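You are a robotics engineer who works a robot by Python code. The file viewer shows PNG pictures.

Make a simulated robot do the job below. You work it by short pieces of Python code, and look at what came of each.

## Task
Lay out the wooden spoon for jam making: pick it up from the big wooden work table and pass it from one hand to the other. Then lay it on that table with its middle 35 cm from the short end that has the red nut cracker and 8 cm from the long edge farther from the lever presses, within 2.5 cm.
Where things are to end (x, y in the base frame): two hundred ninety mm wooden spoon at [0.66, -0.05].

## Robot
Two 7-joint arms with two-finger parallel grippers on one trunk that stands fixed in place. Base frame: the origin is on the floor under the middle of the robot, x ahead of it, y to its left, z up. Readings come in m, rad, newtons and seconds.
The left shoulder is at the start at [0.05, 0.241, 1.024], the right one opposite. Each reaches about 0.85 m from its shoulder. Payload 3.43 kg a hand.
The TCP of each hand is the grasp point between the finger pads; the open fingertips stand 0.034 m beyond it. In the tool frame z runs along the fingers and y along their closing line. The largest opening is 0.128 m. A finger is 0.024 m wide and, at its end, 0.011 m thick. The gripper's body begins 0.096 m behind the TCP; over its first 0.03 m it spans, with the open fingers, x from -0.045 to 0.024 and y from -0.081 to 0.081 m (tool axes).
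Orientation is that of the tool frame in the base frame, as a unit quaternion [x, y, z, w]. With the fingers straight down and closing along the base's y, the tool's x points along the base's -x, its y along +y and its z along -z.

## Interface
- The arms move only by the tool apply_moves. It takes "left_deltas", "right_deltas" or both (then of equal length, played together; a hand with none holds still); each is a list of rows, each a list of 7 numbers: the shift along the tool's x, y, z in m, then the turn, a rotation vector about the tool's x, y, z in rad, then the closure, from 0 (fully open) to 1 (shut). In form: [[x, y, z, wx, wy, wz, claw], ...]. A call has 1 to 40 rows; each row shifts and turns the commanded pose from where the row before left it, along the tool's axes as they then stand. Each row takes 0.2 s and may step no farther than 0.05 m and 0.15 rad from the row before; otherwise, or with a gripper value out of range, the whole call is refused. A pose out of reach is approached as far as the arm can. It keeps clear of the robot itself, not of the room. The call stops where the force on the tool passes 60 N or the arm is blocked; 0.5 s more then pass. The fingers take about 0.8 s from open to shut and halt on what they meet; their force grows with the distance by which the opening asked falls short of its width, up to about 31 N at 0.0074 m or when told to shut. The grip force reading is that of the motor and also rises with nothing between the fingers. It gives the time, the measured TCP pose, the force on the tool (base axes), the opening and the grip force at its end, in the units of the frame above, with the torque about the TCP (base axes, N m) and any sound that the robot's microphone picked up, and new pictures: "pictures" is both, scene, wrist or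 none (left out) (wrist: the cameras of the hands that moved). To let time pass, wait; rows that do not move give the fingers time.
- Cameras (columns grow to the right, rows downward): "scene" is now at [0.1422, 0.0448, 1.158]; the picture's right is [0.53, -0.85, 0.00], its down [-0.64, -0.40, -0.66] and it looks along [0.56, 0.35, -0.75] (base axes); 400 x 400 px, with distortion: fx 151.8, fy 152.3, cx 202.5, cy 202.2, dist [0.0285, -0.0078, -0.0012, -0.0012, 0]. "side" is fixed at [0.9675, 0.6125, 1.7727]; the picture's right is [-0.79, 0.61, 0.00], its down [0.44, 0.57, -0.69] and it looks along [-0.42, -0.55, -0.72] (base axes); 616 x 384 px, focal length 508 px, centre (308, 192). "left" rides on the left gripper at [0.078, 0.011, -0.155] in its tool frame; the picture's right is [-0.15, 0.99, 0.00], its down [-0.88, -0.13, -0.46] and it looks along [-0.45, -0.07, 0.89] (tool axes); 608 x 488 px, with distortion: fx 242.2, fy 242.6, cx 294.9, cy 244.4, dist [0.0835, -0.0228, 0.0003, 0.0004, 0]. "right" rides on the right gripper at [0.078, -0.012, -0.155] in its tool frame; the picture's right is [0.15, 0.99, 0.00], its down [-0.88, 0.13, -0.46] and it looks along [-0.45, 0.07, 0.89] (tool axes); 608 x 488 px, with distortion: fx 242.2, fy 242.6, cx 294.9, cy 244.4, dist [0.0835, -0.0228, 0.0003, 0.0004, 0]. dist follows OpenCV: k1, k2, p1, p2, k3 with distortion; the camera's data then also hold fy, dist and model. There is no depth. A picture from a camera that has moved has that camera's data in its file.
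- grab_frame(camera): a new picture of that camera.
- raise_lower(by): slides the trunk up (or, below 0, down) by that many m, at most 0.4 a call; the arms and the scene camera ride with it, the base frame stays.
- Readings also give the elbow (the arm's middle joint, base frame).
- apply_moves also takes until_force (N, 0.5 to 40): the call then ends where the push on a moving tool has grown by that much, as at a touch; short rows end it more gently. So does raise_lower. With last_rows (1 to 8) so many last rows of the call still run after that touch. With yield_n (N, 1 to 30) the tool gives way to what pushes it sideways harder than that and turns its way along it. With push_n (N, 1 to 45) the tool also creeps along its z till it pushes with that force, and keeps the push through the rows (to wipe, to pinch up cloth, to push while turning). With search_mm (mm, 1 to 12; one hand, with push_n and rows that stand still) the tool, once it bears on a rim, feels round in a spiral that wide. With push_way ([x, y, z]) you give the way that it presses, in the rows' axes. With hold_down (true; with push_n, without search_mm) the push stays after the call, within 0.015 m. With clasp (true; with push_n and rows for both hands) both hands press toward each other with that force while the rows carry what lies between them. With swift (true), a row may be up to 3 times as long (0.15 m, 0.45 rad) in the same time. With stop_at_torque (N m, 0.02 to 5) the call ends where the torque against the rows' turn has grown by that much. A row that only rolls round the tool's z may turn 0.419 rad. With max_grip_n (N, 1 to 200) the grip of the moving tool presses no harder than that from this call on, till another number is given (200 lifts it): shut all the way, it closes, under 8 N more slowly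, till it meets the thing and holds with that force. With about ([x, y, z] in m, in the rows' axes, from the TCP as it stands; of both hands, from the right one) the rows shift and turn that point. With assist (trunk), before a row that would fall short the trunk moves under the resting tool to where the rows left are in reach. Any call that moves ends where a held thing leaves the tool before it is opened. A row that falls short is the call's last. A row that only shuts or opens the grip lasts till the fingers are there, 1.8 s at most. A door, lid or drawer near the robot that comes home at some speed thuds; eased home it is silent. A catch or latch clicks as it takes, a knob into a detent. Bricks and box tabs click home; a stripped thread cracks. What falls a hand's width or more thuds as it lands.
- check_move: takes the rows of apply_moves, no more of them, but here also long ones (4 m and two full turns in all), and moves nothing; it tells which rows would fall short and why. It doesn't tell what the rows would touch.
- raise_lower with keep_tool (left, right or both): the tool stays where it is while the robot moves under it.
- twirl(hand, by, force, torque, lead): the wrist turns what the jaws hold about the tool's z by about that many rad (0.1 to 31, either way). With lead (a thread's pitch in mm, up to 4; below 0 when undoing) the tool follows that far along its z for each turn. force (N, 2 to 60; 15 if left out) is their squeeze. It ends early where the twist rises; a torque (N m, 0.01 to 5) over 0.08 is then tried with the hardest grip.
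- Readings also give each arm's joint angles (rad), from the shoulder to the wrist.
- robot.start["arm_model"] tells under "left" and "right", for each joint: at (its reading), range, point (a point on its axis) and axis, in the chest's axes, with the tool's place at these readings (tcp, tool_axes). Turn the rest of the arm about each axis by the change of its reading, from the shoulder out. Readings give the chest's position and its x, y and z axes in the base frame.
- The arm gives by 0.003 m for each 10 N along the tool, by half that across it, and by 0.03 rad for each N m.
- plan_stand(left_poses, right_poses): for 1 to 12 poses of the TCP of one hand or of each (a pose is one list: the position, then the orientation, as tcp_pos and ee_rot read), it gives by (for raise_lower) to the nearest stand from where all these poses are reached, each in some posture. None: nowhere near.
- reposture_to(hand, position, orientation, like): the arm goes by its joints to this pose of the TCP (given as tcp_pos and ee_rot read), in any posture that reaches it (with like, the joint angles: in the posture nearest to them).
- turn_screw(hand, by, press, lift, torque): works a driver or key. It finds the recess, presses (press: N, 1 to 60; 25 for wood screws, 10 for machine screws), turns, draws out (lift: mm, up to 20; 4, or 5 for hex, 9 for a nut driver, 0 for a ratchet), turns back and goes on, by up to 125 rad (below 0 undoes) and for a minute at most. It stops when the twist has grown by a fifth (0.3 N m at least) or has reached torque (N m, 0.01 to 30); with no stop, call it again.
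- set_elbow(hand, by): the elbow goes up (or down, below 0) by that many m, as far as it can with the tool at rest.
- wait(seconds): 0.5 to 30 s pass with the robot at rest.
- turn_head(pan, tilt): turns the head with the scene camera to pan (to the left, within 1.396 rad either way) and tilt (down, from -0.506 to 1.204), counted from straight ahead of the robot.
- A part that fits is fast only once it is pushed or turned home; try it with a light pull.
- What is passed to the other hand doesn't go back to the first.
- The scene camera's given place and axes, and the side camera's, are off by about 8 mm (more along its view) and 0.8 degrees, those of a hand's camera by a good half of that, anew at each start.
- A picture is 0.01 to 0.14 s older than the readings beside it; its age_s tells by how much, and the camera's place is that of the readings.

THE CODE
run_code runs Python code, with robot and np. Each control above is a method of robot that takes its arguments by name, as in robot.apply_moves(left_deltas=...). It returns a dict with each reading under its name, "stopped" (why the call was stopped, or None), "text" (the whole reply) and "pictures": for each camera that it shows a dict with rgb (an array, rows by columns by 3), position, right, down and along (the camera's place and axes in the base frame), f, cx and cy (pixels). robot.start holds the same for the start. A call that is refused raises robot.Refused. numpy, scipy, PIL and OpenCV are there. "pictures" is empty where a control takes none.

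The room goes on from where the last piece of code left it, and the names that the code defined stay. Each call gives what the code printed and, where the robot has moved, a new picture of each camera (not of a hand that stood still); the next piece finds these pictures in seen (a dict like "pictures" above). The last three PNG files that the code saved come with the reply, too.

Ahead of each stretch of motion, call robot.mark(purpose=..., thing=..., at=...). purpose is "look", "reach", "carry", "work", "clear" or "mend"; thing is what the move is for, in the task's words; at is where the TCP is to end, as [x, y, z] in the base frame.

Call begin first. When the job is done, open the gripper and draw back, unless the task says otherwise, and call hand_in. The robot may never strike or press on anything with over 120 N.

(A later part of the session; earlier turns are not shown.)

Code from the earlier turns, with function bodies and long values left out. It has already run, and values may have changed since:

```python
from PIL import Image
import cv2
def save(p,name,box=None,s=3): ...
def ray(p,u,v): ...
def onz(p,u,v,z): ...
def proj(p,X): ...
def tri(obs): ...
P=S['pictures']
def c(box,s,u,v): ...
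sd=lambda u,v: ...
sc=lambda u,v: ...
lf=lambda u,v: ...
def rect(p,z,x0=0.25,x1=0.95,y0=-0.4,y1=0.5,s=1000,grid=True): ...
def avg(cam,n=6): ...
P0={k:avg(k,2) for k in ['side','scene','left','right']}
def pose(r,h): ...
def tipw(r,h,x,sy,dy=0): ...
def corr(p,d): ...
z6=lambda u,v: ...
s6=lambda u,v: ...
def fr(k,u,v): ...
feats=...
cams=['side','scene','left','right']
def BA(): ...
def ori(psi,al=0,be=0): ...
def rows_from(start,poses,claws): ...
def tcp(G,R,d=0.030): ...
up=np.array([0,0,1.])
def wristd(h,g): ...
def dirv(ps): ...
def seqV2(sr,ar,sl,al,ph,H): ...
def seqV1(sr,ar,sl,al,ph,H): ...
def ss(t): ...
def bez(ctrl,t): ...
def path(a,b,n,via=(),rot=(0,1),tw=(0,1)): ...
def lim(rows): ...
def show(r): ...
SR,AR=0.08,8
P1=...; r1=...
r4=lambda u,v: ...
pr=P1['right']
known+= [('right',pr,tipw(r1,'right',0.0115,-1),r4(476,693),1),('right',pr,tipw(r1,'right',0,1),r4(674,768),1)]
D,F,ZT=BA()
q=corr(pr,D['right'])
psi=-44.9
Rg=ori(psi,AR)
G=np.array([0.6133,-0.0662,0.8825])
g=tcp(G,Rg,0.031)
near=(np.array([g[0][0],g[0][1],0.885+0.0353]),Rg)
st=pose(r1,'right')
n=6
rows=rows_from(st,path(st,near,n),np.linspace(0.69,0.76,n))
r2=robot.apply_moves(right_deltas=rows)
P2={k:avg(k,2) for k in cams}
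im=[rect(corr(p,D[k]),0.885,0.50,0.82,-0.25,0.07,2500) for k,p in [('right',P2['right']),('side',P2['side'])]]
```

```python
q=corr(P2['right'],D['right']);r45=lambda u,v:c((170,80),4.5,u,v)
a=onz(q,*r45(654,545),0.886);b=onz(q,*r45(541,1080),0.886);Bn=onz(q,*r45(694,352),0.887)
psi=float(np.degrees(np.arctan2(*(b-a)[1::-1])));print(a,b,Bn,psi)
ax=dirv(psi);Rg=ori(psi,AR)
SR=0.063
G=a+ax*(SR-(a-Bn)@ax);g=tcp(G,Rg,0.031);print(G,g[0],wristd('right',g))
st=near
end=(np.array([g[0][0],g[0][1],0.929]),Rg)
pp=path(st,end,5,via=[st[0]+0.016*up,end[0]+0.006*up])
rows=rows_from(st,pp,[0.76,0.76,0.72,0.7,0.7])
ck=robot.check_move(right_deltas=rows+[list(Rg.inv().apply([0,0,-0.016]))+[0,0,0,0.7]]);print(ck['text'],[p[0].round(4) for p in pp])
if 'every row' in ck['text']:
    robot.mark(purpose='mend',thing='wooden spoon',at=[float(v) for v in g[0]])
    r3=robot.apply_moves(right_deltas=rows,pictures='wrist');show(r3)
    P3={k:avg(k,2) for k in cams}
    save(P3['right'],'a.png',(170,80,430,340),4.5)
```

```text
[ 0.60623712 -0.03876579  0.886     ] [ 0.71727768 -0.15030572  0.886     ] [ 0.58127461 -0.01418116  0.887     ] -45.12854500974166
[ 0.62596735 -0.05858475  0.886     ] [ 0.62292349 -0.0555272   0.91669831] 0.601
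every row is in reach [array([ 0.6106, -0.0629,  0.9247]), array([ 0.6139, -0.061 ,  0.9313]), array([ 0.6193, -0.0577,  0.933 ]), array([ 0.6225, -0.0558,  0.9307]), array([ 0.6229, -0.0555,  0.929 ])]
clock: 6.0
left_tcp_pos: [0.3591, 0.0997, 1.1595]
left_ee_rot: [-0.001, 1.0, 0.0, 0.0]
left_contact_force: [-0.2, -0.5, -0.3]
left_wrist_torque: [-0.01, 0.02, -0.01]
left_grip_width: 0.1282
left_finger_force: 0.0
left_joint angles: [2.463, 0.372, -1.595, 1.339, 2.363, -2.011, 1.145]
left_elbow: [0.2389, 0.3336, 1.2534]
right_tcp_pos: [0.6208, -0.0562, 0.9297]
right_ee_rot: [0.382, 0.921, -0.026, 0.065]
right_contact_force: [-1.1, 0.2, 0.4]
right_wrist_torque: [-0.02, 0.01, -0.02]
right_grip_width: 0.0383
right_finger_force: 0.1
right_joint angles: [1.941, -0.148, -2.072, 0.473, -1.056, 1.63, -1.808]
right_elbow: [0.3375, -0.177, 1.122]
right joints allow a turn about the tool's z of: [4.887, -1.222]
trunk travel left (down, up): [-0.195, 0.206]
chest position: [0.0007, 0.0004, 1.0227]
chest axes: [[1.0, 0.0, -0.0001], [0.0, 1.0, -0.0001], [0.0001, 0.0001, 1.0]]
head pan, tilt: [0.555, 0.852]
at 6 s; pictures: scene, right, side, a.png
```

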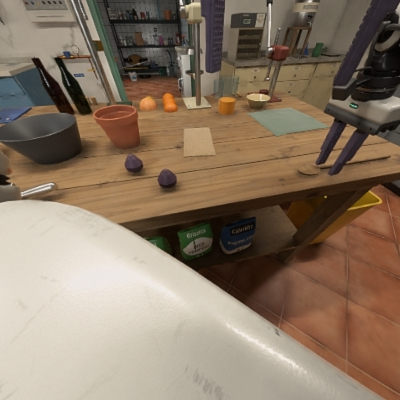

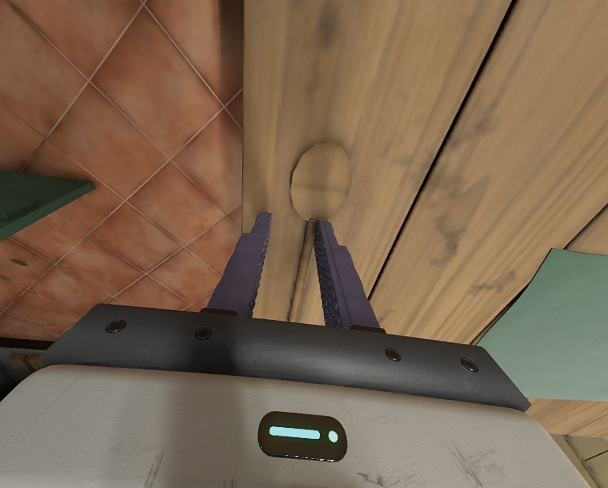

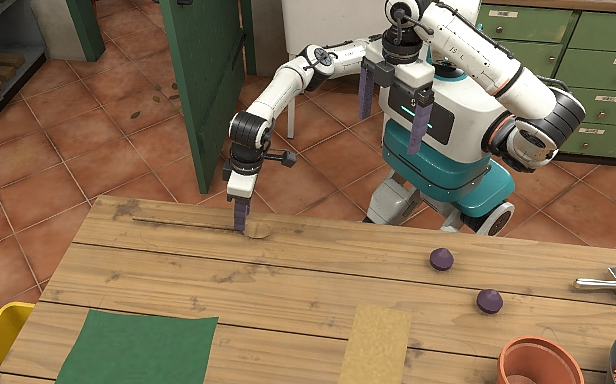

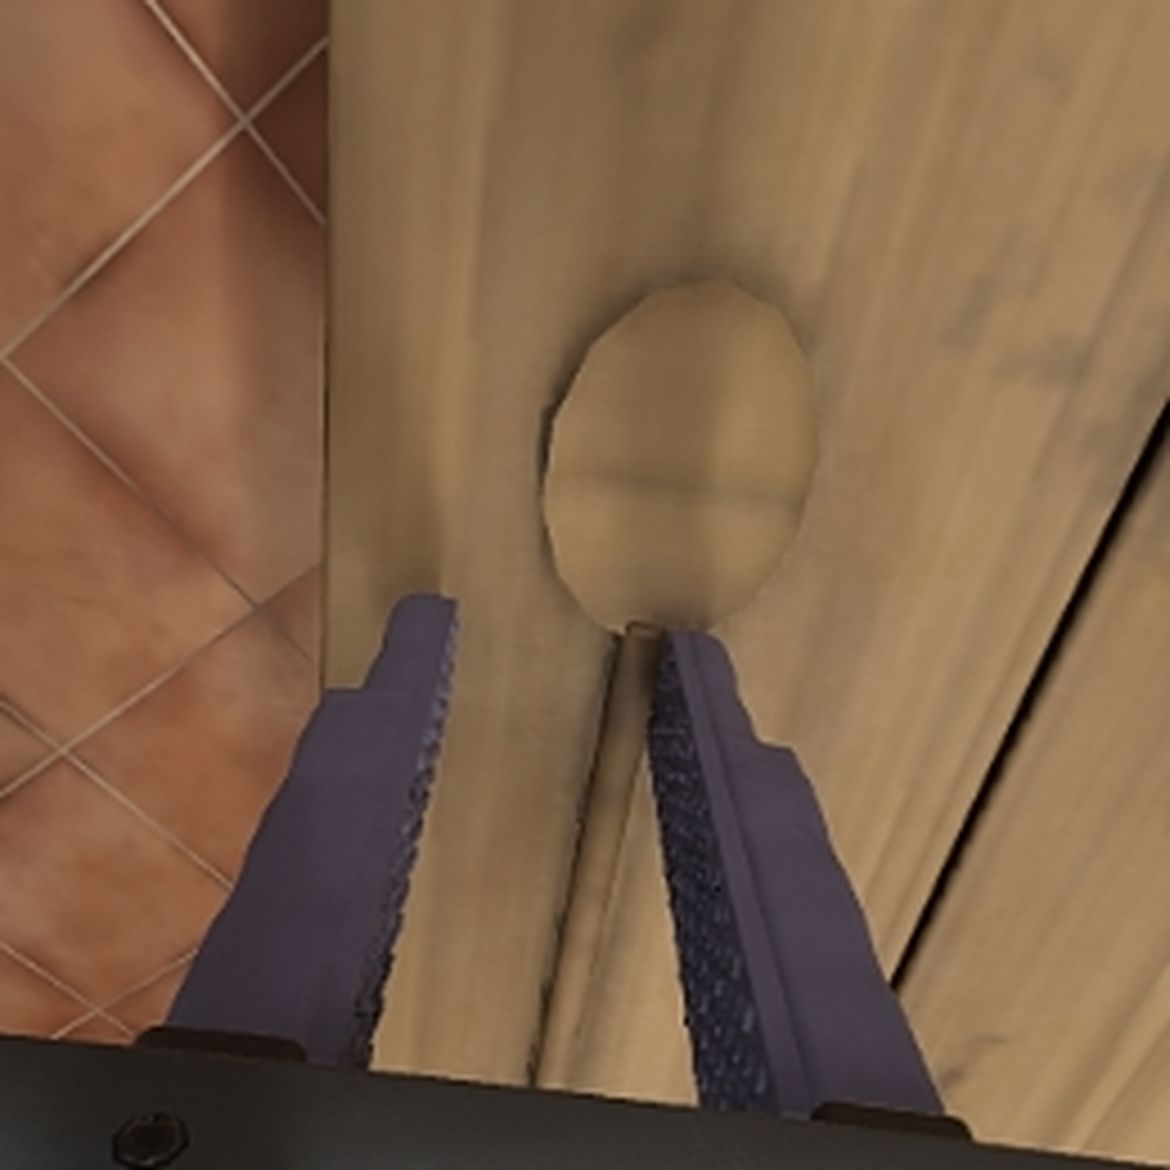

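```python
import time
fa=robot.grab_frame(camera='right');print(fa['text'][:200])
time.sleep(0.5)
P4={k:avg(k,2) for k in cams}
def df(p,q): return np.abs(np.asarray(p['rgb'],float)-np.asarray(q['rgb'],float))
ims=[rect(corr(p,D['right']),0.886,0.54,0.74,-0.13,0.07,2200) for p in [r3['pictures']['right'],P3['right'],seen['right'],P4['right']]]
Image.fromarray(np.hstack(ims)).save('a.png')
im=[rect(corr(p,D[k]),0.886,0.52,0.84,-0.25,0.07,2500) for k,p in [('right',P4['right']),('side',P4['side'])]]
Image.fromarray(np.hstack(im)).save('c.png')
```

```text
taken
at 6 s; pictures: a.png, c.png
```

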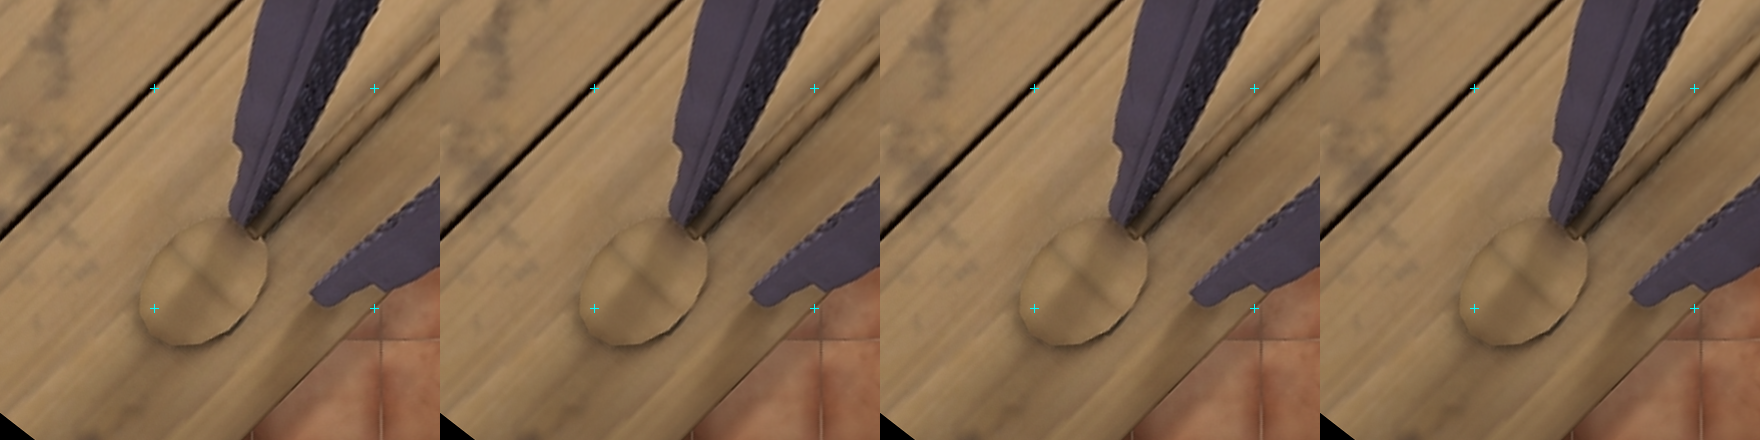

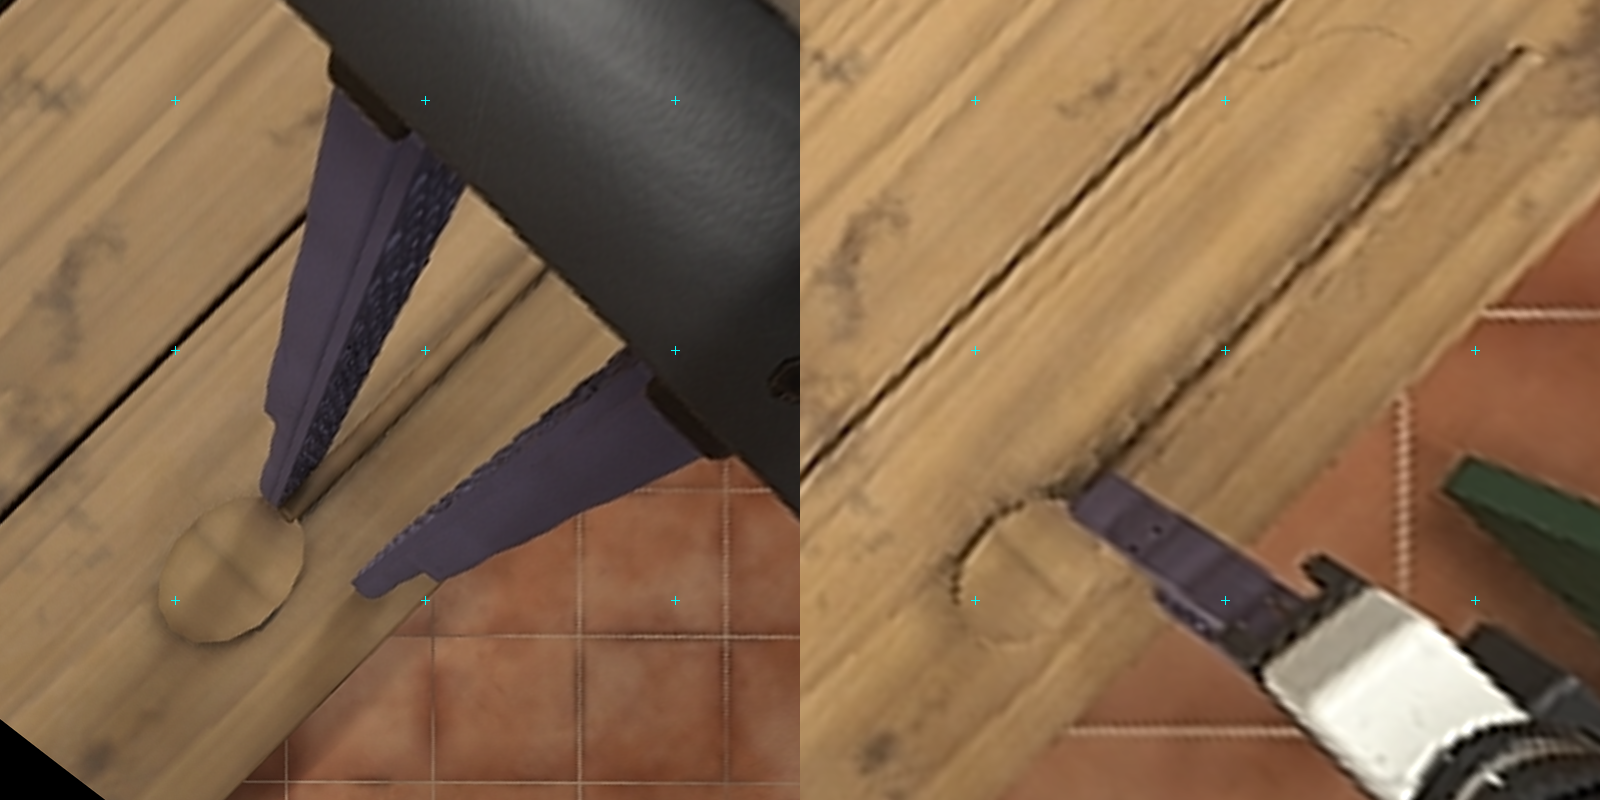

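```python
q=corr(P4['right'],D['right'])
print(P4['right']['position'],r3['pictures']['right']['position'])
a=onz(q,*r45(643,640),0.886);b=onz(q,*r45(549,1080),0.886);Bn=onz(q,*r45(677,470),0.887)
psi=float(np.degrees(np.arctan2(*(b-a)[1::-1])));print(a,b,Bn,psi)
ax=dirv(psi);SR,AR,BR=0.056,15,2.5
Rg=ori(psi,AR,BR)
G=a+ax*(SR-(a-Bn)@ax);g=tcp(G,Rg,0.031);print(G,g[0],wristd('right',g))
def lowz(ps,w):
    return min((ps[0]+ps[1].apply([x,y,0.034]))[2] for x in(-.012,.012) for y in(-w/2-.009,w/2+.009))
st=pose(r3,'right')
end=(g[0]+up*(0.886-lowz(g,0.036)),Rg)
pp=path(st,end,7,via=[st[0]+0.004*up+0.4*(end[0]-st[0])*[1,1,0],end[0]+0.016*up],rot=(0,0.8))
for p_ in pp: print(p_[0].round(4),round(lowz(p_,0.036),4),round(float((p_[0]+p_[1].apply([0,0,.034])-G)@dirv(psi+90)),4),wristd('right',p_))
rows=rows_from(st,pp,[0.7]*7)
ck=robot.check_move(right_deltas=rows+[list(Rg.inv().apply([0,0,-0.012]))+[0,0,0,0.7]]);print(ck['text'])
if 'every row' in ck['text']:
    robot.mark(purpose='mend',thing='wooden spoon',at=[float(v) for v in g[0]])
    r4_=robot.apply_moves(right_deltas=rows,pictures='wrist');show(r4_)
    P5={k:avg(k,2) for k in cams}
    save(P5['right'],'a.png',(170,80,430,340),4.5)
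```

```text
[0.5427 0.0059 1.0743] [0.5427 0.0059 1.0743]
[ 0.63579005 -0.04587249  0.886     ] [ 0.73352513 -0.14346619  0.886     ] [ 0.61011406 -0.02112674  0.887     ] -44.9585324112709
[ 0.65018724 -0.06024885  0.886     ] [ 0.64358684 -0.0555038   0.9159152 ] 0.598
[ 0.6224 -0.0562  0.9304] 0.8948 -0.0166 0.601
[ 0.6266 -0.056   0.9321] 0.8961 -0.0132 0.601
[ 0.6326 -0.0558  0.9337] 0.8973 -0.0085 0.601
[ 0.6383 -0.0557  0.9334] 0.8966 -0.004 0.601
[ 0.6421 -0.0555  0.9303] 0.8932 -0.001 0.601
[ 0.6435 -0.0555  0.9256] 0.8885 0.0 0.6
[ 0.6436 -0.0555  0.9231] 0.886 0.0001 0.6
every row is in reach
clock: 7.6
left_tcp_pos: [0.3585, 0.1001, 1.1581]
left_ee_rot: [-0.001, 1.0, -0.001, 0.001]
left_contact_force: [-0.2, 0.1, 0.0]
left_wrist_torque: [0.02, 0.0, 0.01]
left_grip_width: 0.1282
left_finger_force: 0.1
left_joint angles: [2.461, 0.372, -1.595, 1.34, 2.363, -2.011, 1.145]
left_elbow: [0.2389, 0.3336, 1.2534]
right_tcp_pos: [0.6428, -0.0562, 0.9266]
right_ee_rot: [0.384, 0.914, -0.031, 0.132]
right_contact_force: [-1.9, -1.9, 5.9]
right_wrist_torque: [-0.1, 0.22, -0.05]
right_grip_width: 0.0387
right_finger_force: 0.8
right_joint angles: [1.946, -0.168, -2.114, 0.506, -1.127, 1.534, -1.759]
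right_elbow: [0.336, -0.1705, 1.1266]
right joints allow a turn about the tool's z of: [4.712, -1.222]
trunk travel left (down, up): [-0.195, 0.206]
chest position: [-0.0001, -0.0003, 1.0228]
chest axes: [[1.0, 0.0, 0.0009], [0.0, 1.0, 0.0], [-0.0009, 0.0, 1.0]]
head pan, tilt: [0.555, 0.852]
at 8 s; pictures: scene, right, side, a.png
```

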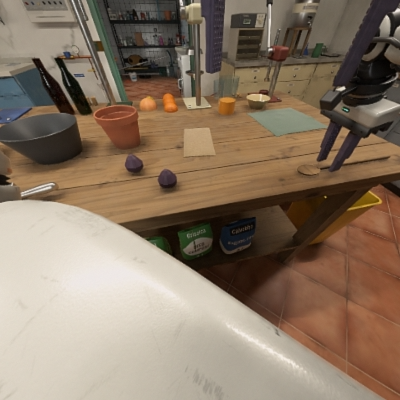

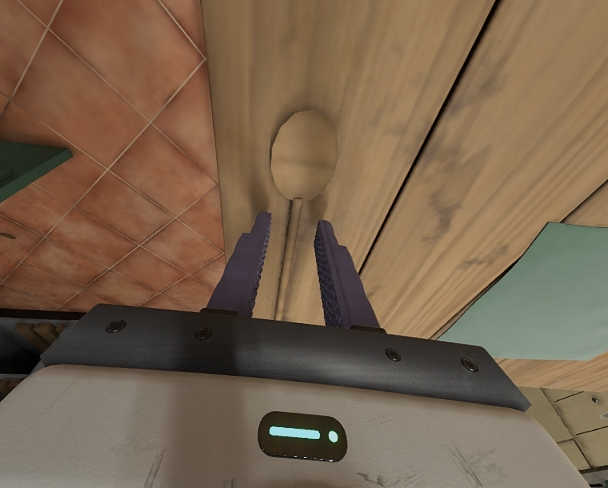

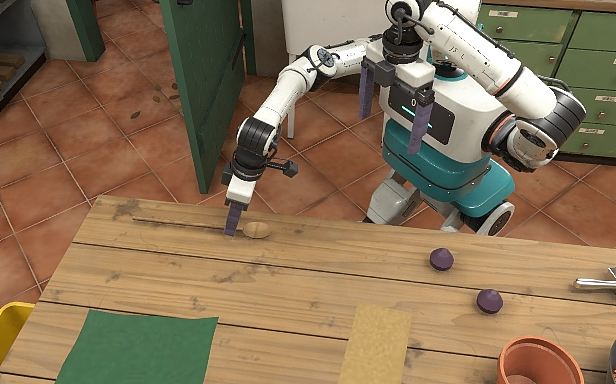

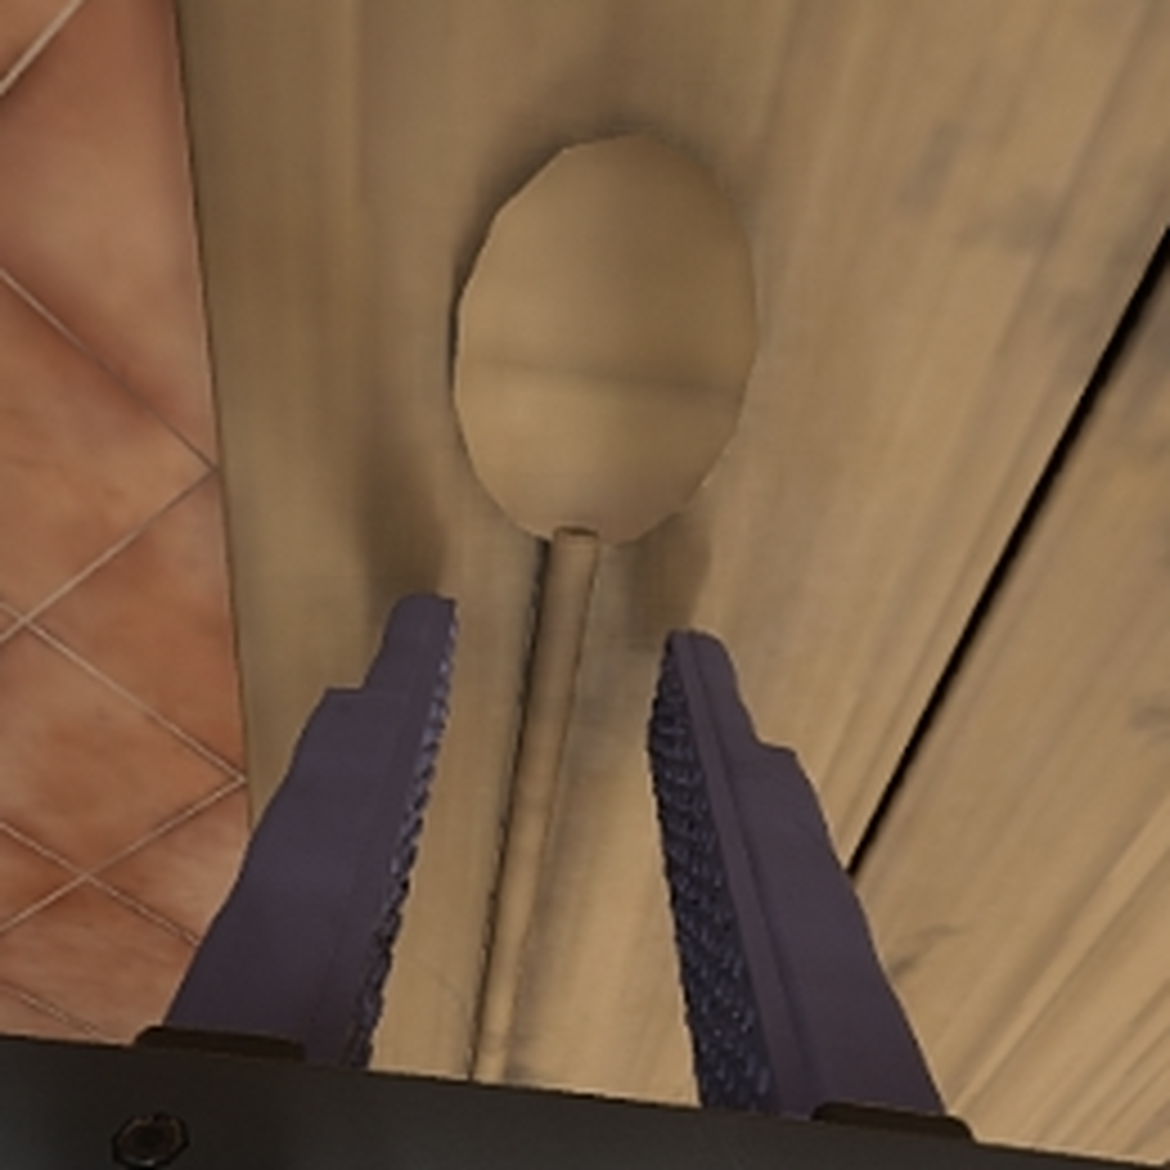

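```python
def mk(p,pts,box,s):
    im=Image.fromarray(np.asarray(p['rgb']).astype(np.uint8)).crop(box);im=np.array(im.resize((int(im.width*s),int(im.height*s)),Image.LANCZOS))
    for X in pts:
        u,v=proj(p,X)[0];cv2.circle(im,(int((u+.5-box[0])*s),int((v+.5-box[1])*s)),3,(0,255,255),-1)
    return im
pts=[tipw(r4_,'right',x,sy,dy) for x in(-.012,.012) for sy in(-1,1) for dy in (0,0.009)]
print(np.round(pts,4))
Image.fromarray(mk(corr(P5['side'],D['side']),pts,(195,190,285,255),14)).save('a.png')
Image.fromarray(mk(corr(P5['scene'],D['scene']),pts,(285,130,375,195),14)).save('b.png')
ims=[rect(corr(P5[k],D[k]),z,0.50,0.82,-0.17,0.13,2000) for z in (0.878,0.889) for k in ['right','side','scene']]
Image.fromarray(np.vstack([np.hstack(ims[:3]),np.hstack(ims[3:])])).save('c.png')
```

```text
[[ 0.6445 -0.0835  0.8962]
 [ 0.6381 -0.0898  0.8958]
 [ 0.672  -0.0563  0.8979]
 [ 0.6783 -0.0499  0.8983]
 [ 0.6284 -0.0669  0.8898]
 [ 0.622  -0.0732  0.8894]
 [ 0.6559 -0.0396  0.8915]
 [ 0.6622 -0.0333  0.8919]]
at 8 s; pictures: a.png, b.png, c.png
```

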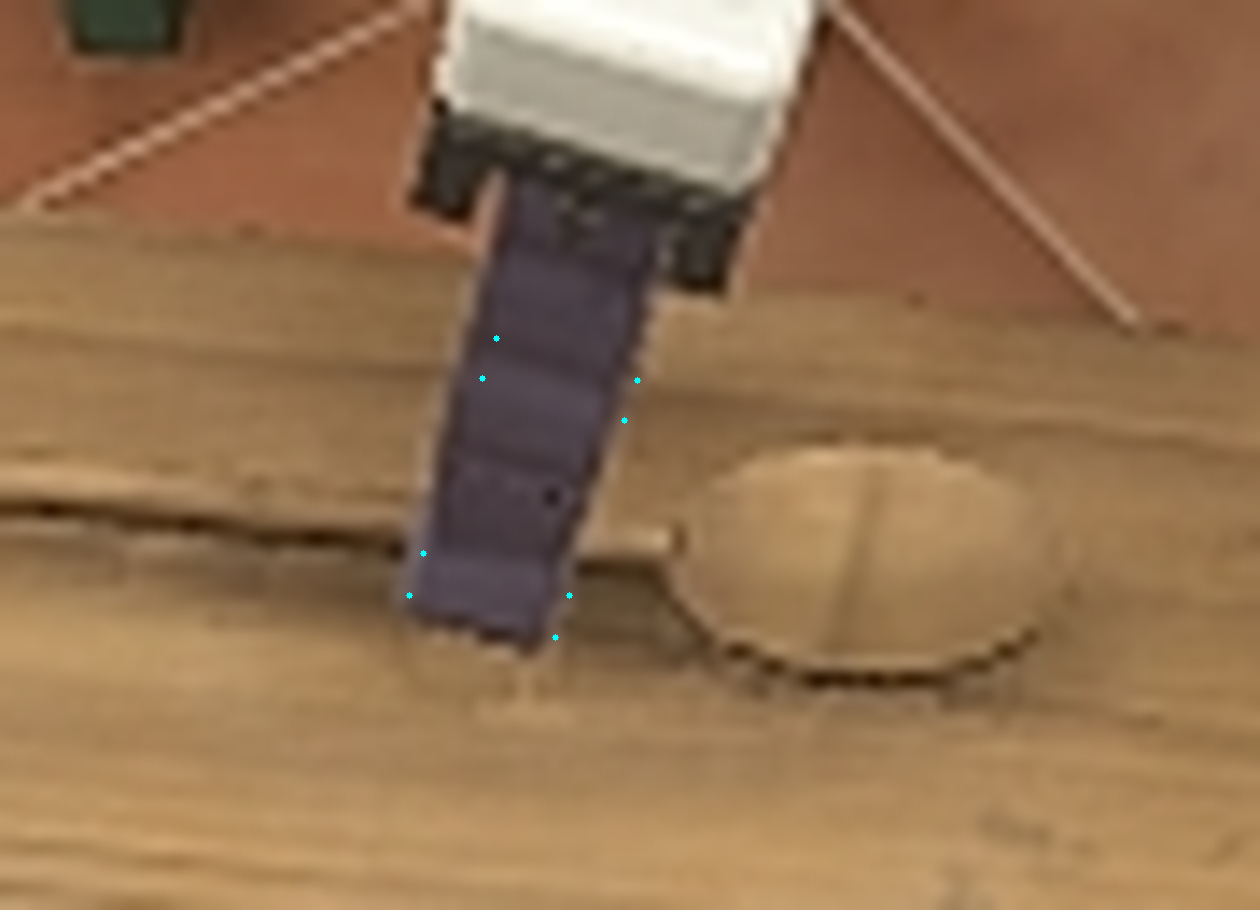

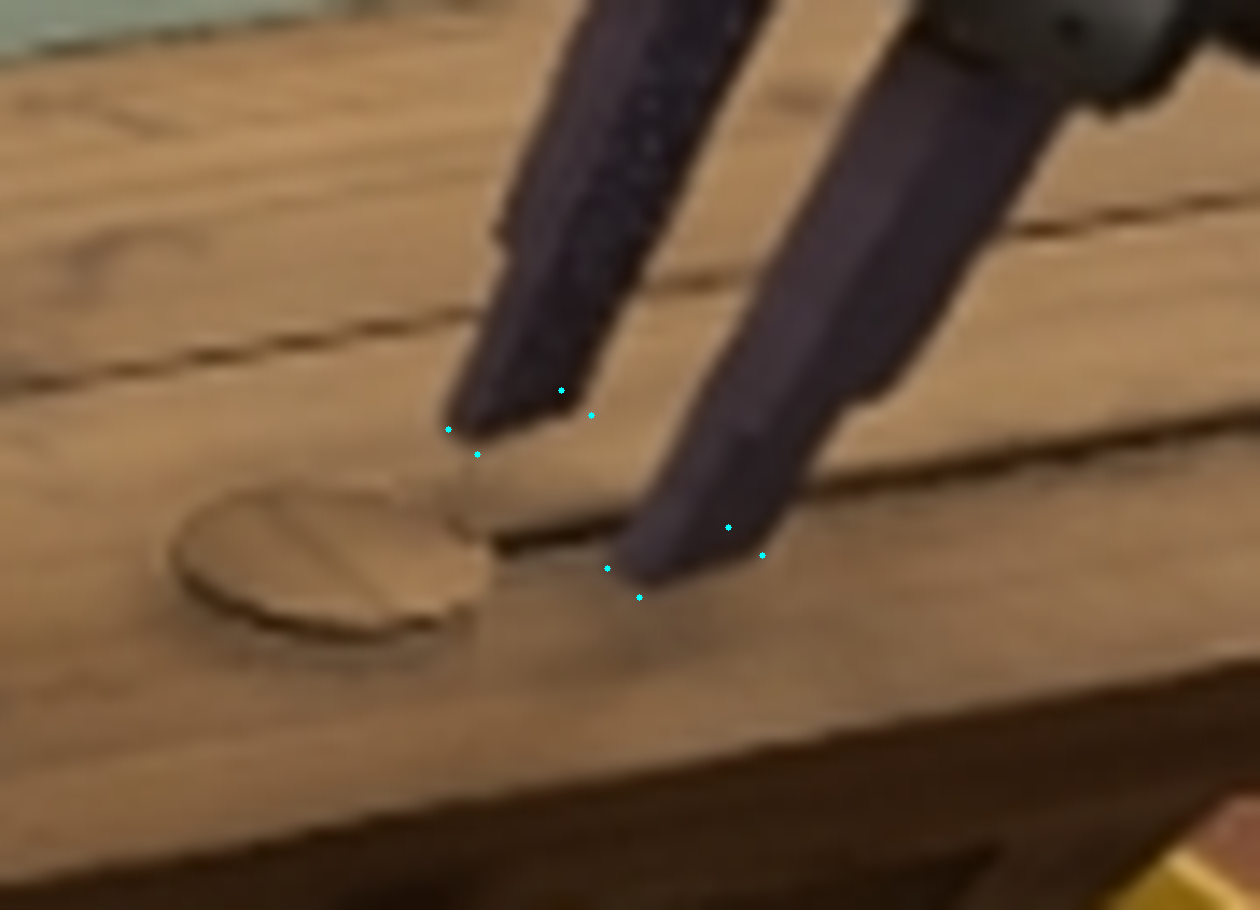

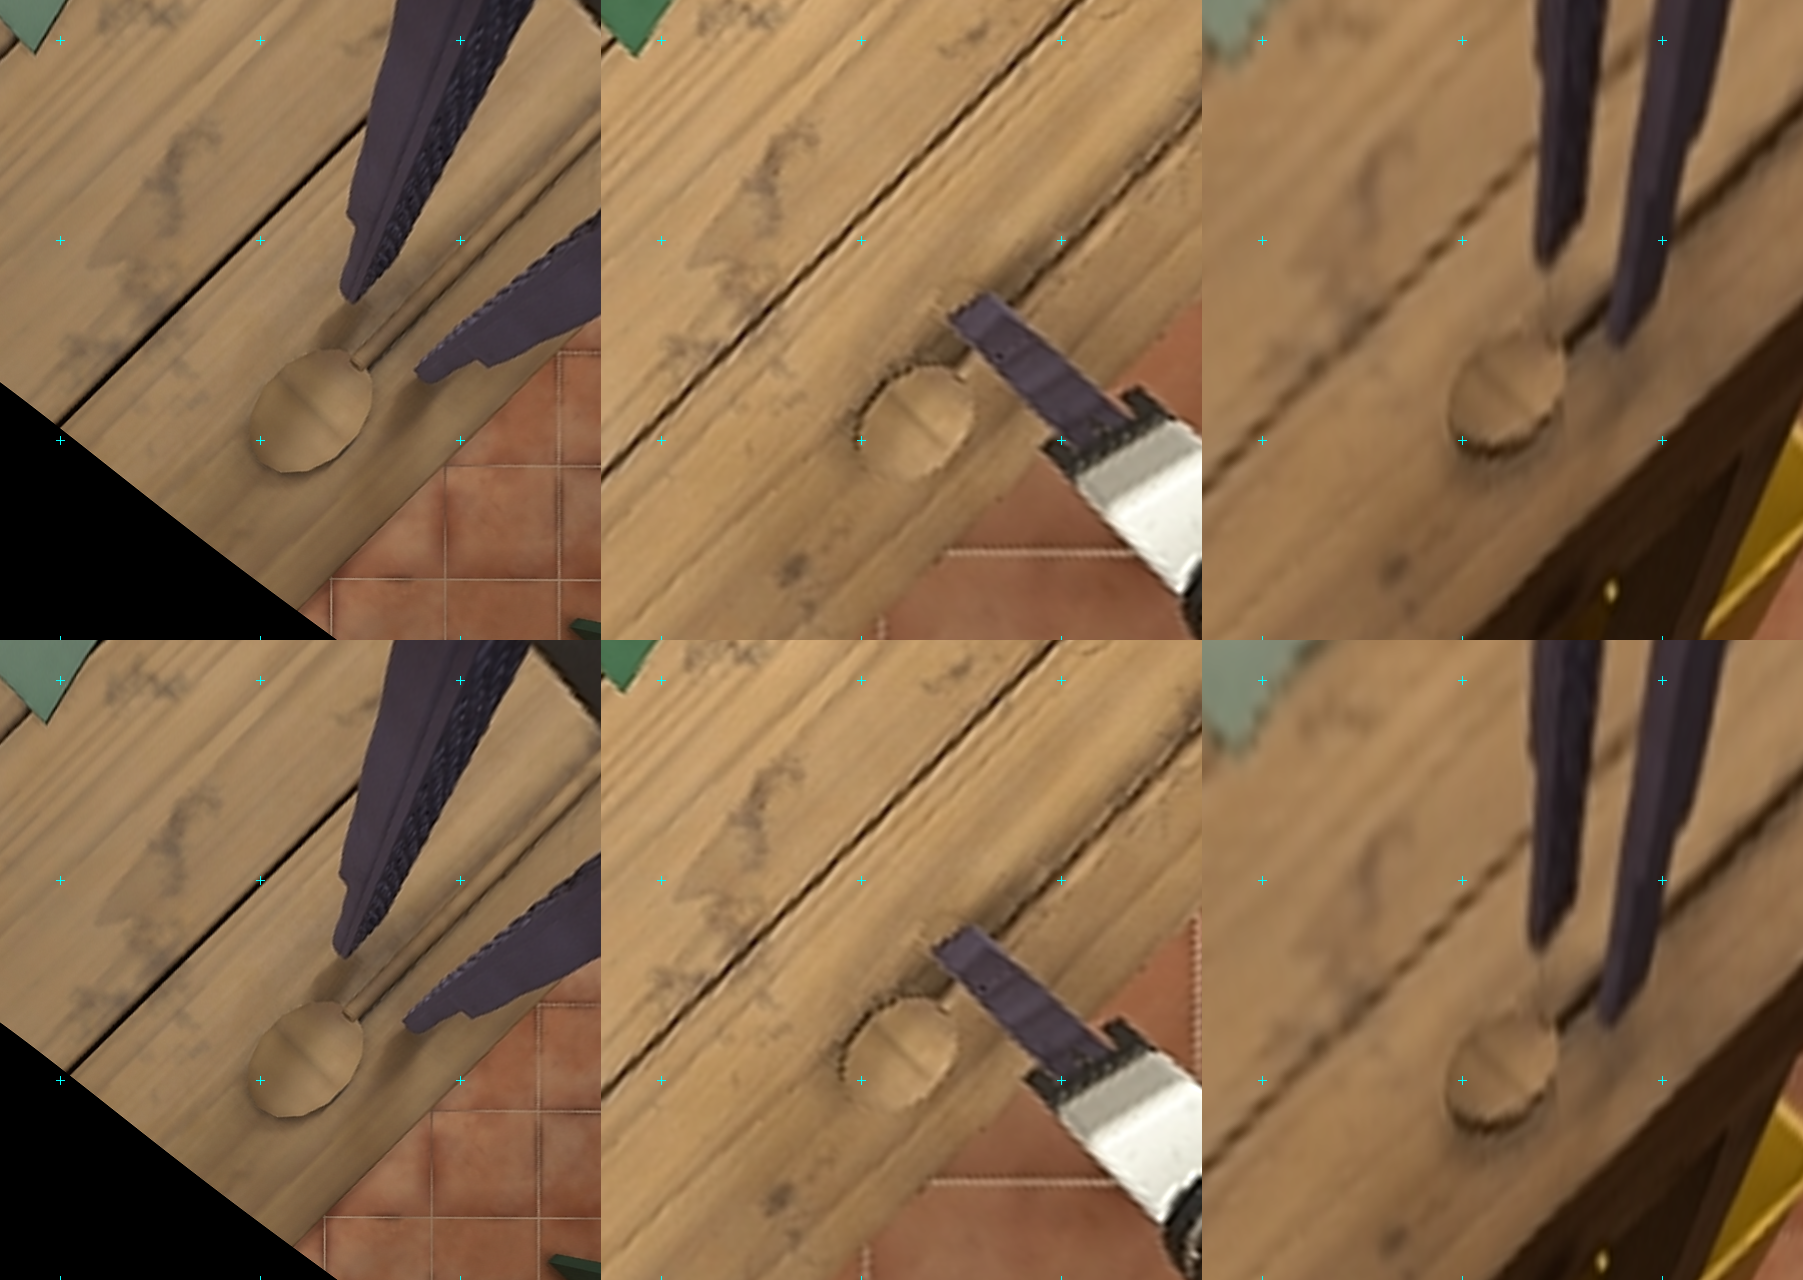

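```python
w=robot.wait(seconds=0.5);show(w)
p_,R_=pose(w,'right')
Ft=R_.inv().apply(w['right_contact_force']);Tt=R_.inv().apply(w['right_wrist_torque'])
r0=np.cross(Ft,Tt)/(Ft@Ft);print('tool F',Ft,'contact at tip plane',r0+Ft*(0.034-r0[2])/Ft[2])
```

```text
clock: 8.1
left_tcp_pos: [0.3586, 0.1003, 1.158]
left_ee_rot: [-0.001, 1.0, -0.001, 0.001]
left_contact_force: [0.3, 1.3, -0.6]
left_mean force: [0.07, 0.07, -0.23]
left_wrist_torque: [0.01, -0.05, -0.03]
left_grip_width: 0.1282
left_finger_force: 0.1
left_joint angles: [2.461, 0.374, -1.595, 1.34, 2.363, -2.011, 1.145]
left_elbow: [0.2355, 0.3334, 1.253]
right_tcp_pos: [0.6429, -0.0563, 0.9265]
right_ee_rot: [0.382, 0.914, -0.032, 0.132]
right_contact_force: [-1.4, -0.3, 7.2]
right_mean force: [-1.43, -0.29, 6.42]
right_wrist_torque: [-0.09, 0.13, -0.01]
right_grip_width: 0.0385
right_finger_force: 0.0
right_joint angles: [1.944, -0.169, -2.114, 0.501, -1.127, 1.536, -1.763]
right_elbow: [0.3347, -0.174, 1.1221]
trunk travel left (down, up): [-0.195, 0.206]
chest position: [-0.0001, -0.0002, 1.0227]
chest axes: [[1.0, 0.0, 0.0008], [0.0, 1.0, -0.0001], [-0.0008, 0.0001, 1.0]]
head pan, tilt: [0.555, 0.852]
tool F [-1.17828376 -0.89647678 -7.19013051] contact at tip plane [ 0.00946443 -0.01707861  0.034     ]
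at 8 s; pictures: scene, side
```

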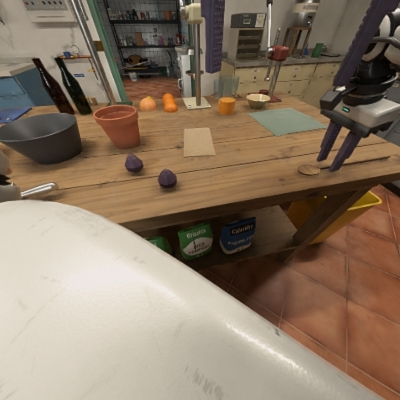

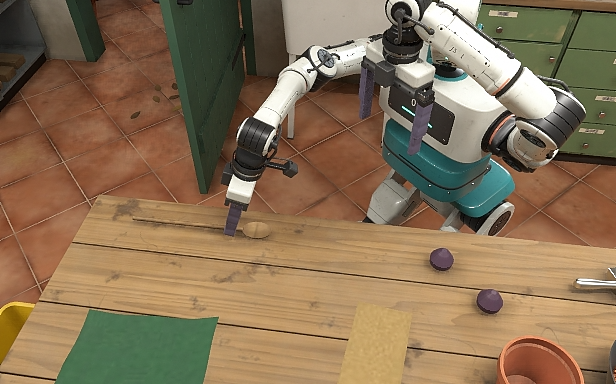

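```python
SR,AR,BR=0.068,17,2.5
Rg=ori(psi,AR,BR)
G=a+ax*(SR-(a-Bn)@ax);g=tcp(G,Rg,0.031);print(G,g[0],wristd('right',g))
st=end
top=(g[0]+up*(0.8925-lowz(g,0.074)),Rg)
pp=path(st,top,4,via=[st[0]+0.012*up,top[0]+0.002*up])
for p_ in pp: print(p_[0].round(4),round(lowz(p_,0.05),4),wristd('right',p_))
rows=rows_from(st,pp,[0.7,0.55,0.43,0.43])
ck=robot.check_move(right_deltas=rows+[list(Rg.inv().apply([0,0,-0.014]))+[0,0,0,0.43]]);print(ck['text'])
if 'every row' in ck['text']:
    robot.mark(purpose='mend',thing='wooden spoon',at=[float(v) for v in g[0]])
    r5=robot.apply_moves(right_deltas=rows)
    lz=lowz(pose(r5,'right'),r5['right_grip_width']);print(r5['right_tcp_pos'],r5['right_contact_force'],r5['right_grip_width'],lz)
    dz=lz-0.8795;n=7
    r6=robot.apply_moves(right_deltas=[[float(v) for v in Rg.inv().apply([0,0,-dz/n])]+[0,0,0,0.43]]*n,until_force=2.5,pictures='wrist');show(r6)
    print(lowz(pose(r6,'right'),r6['right_grip_width']))
    P6={k:avg(k,2) for k in cams}
    save(P6['right'],'a.png',(170,80,430,340),4.5)
    save(P6['scene'],'b.png',(285,130,375,195),12)
```

```text
[ 0.65867866 -0.06872799  0.886     ] [ 0.65135144 -0.06323878  0.91561723] 0.599
[ 0.6441 -0.056   0.9277] 0.8903 0.601
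[ 0.6475 -0.0594  0.932 ] 0.8946 0.602
[ 0.6508 -0.0627  0.9314] 0.894 0.603
[ 0.6514 -0.0632  0.9305] 0.893 0.602
every row is in reach
[0.6509, -0.0641, 0.9303] [0.0, 0.4, -0.6] 0.0727 0.8924691477803709
clock: 11.1
left_tcp_pos: [0.3591, 0.0997, 1.1594]
left_ee_rot: [-0.001, 1.0, -0.001, 0.0]
left_contact_force: [0.5, 0.1, 0.0]
left_wrist_torque: [-0.02, -0.02, -0.02]
left_grip_width: 0.1282
left_finger_force: 0.1
left_joint angles: [2.461, 0.372, -1.595, 1.339, 2.363, -2.011, 1.145]
left_elbow: [0.2353, 0.3358, 1.2493]
right_tcp_pos: [0.6515, -0.0636, 0.9184]
right_ee_rot: [0.383, 0.911, -0.039, 0.147]
right_contact_force: [0.3, 0.8, 1.9]
right_wrist_torque: [0.0, 0.02, -0.01]
right_grip_width: 0.0727
right_finger_force: 0.1
right_joint angles: [1.929, -0.166, -2.131, 0.508, -1.155, 1.508, -1.759]
right_elbow: [0.3371, -0.1725, 1.1181]
right joints allow a turn about the tool's z of: [4.712, -1.222]
trunk travel left (down, up): [-0.195, 0.206]
chest position: [-0.0008, 0.0012, 1.0222]
chest axes: [[1.0, 0.0, 0.0001], [0.0, 1.0, 0.0], [-0.0001, 0.0, 1.0]]
head pan, tilt: [0.555, 0.852]
0.8805153135815312
at 11 s; pictures: scene, right, side, a.png, b.png
```

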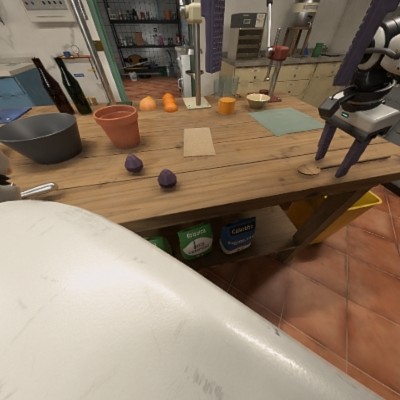

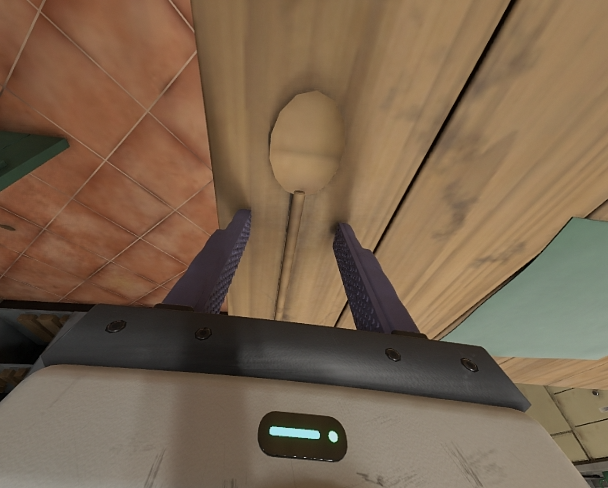

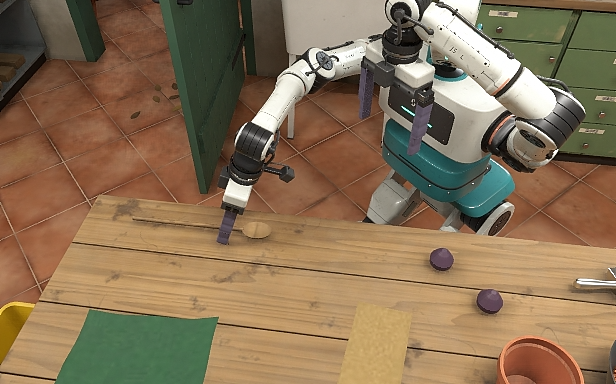

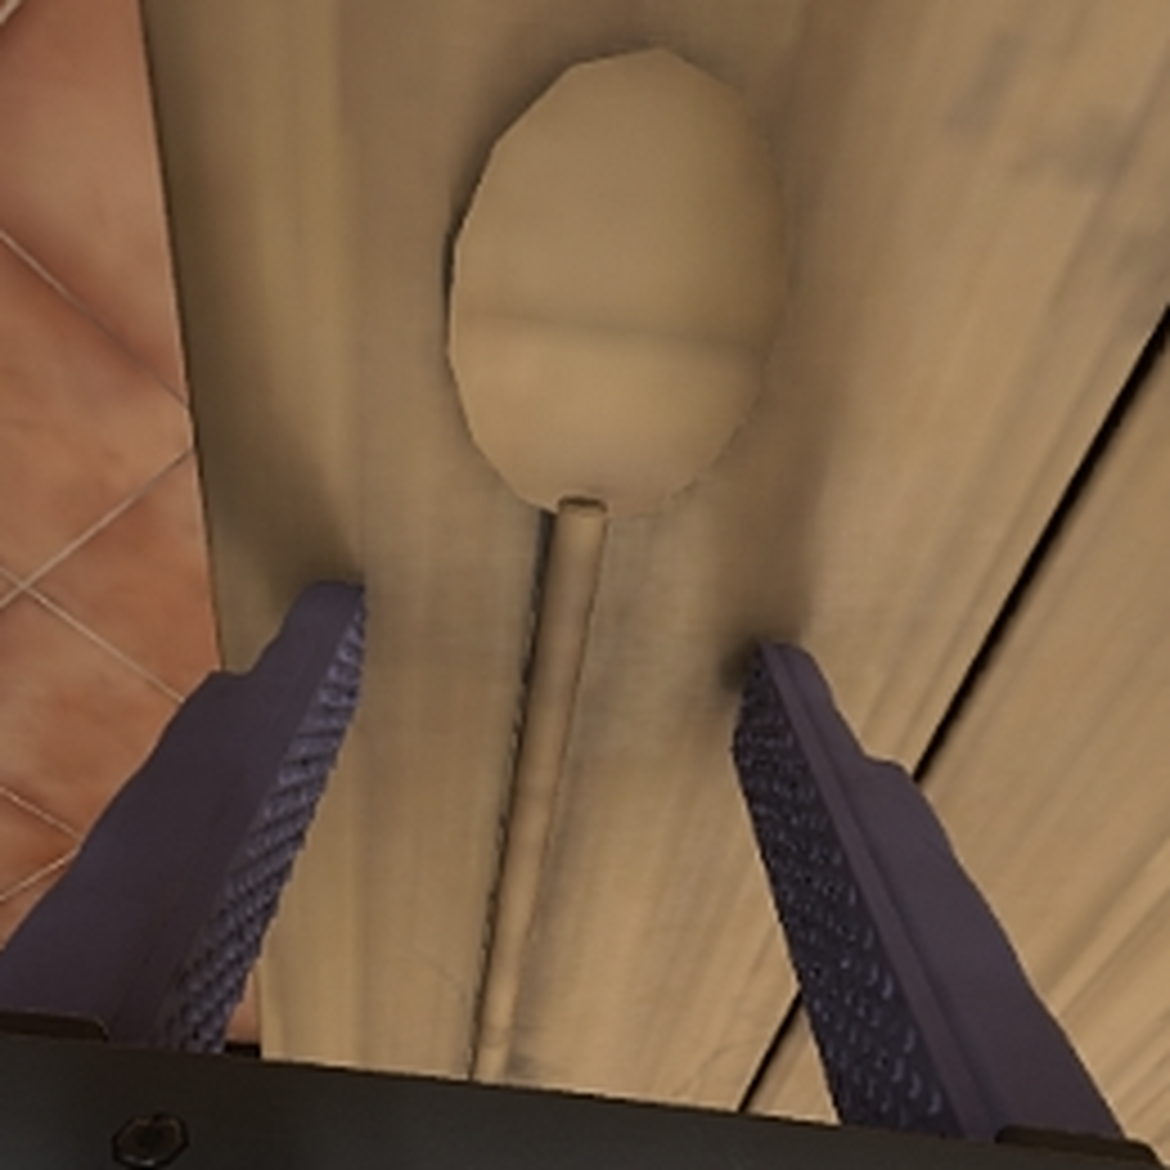

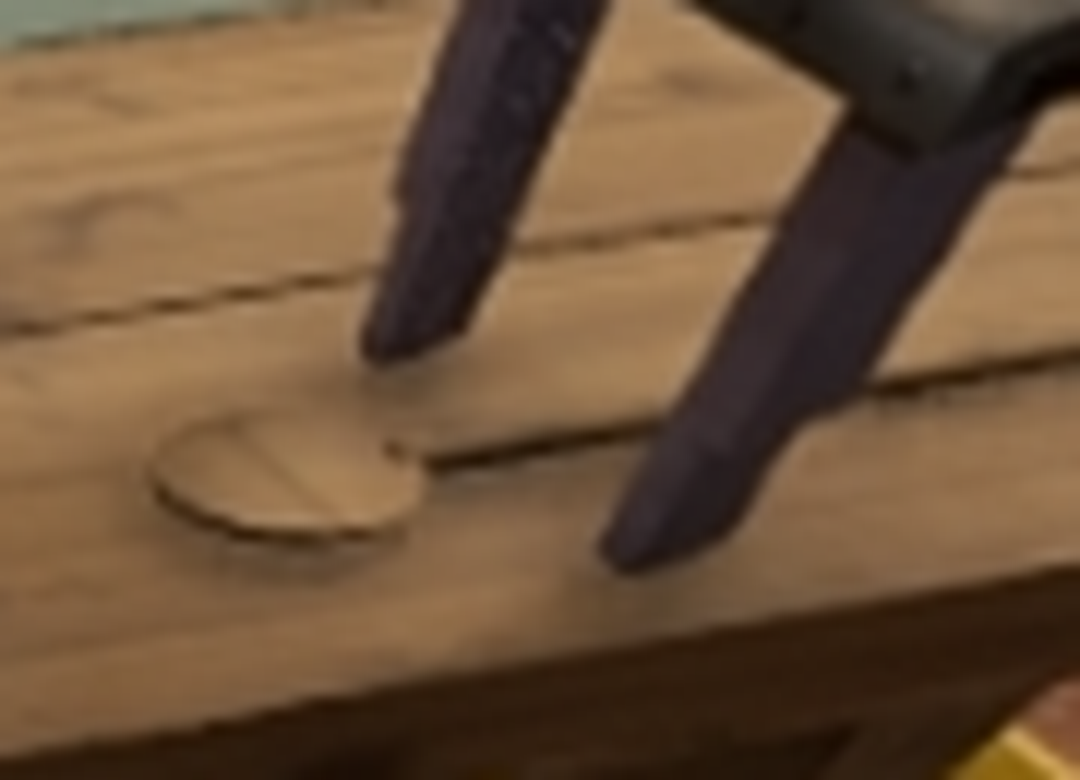

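```python
robot.mark(purpose='reach',thing='wooden spoon',at=r6['right_tcp_pos'])
r7=robot.apply_moves(right_deltas=[[0,0,0,0,0,0,1.0]],pictures='wrist');show(r7)
P7={k:avg(k,2) for k in cams}
save(P7['right'],'a.png',(170,80,430,340),4.5)
save(P7['scene'],'b.png',(285,130,400,195),10)
```

```text
clock: 12.5
left_tcp_pos: [0.3591, 0.0997, 1.1594]
left_ee_rot: [-0.001, 1.0, -0.001, 0.0]
left_contact_force: [-0.3, 0.2, -0.6]
left_mean force: [0.01, -0.05, -0.18]
left_wrist_torque: [-0.01, 0.01, 0.0]
left_grip_width: 0.1282
left_finger_force: 0.0
left_joint angles: [2.461, 0.372, -1.595, 1.339, 2.363, -2.011, 1.145]
left_elbow: [0.2353, 0.3358, 1.2493]
right_tcp_pos: [0.6505, -0.0635, 0.9177]
right_ee_rot: [0.382, 0.912, -0.04, 0.145]
right_contact_force: [0.4, -0.4, 0.1]
right_mean force: [0.48, 0.14, 1.08]
right_wrist_torque: [-0.03, 0.03, 0.04]
right_grip_width: 0.0459
right_finger_force: 30.8
right_joint angles: [1.929, -0.166, -2.131, 0.51, -1.157, 1.508, -1.758]
right_elbow: [0.3371, -0.1725, 1.1181]
right joints allow a turn about the tool's z of: [4.712, -1.222]
trunk travel left (down, up): [-0.195, 0.206]
chest position: [-0.0007, 0.0012, 1.0222]
chest axes: [[1.0, 0.0, 0.0], [0.0, 1.0, 0.0], [0.0, 0.0, 1.0]]
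head pan, tilt: [0.555, 0.852]
at 13 s; pictures: scene, right, side, a.png, b.png
```

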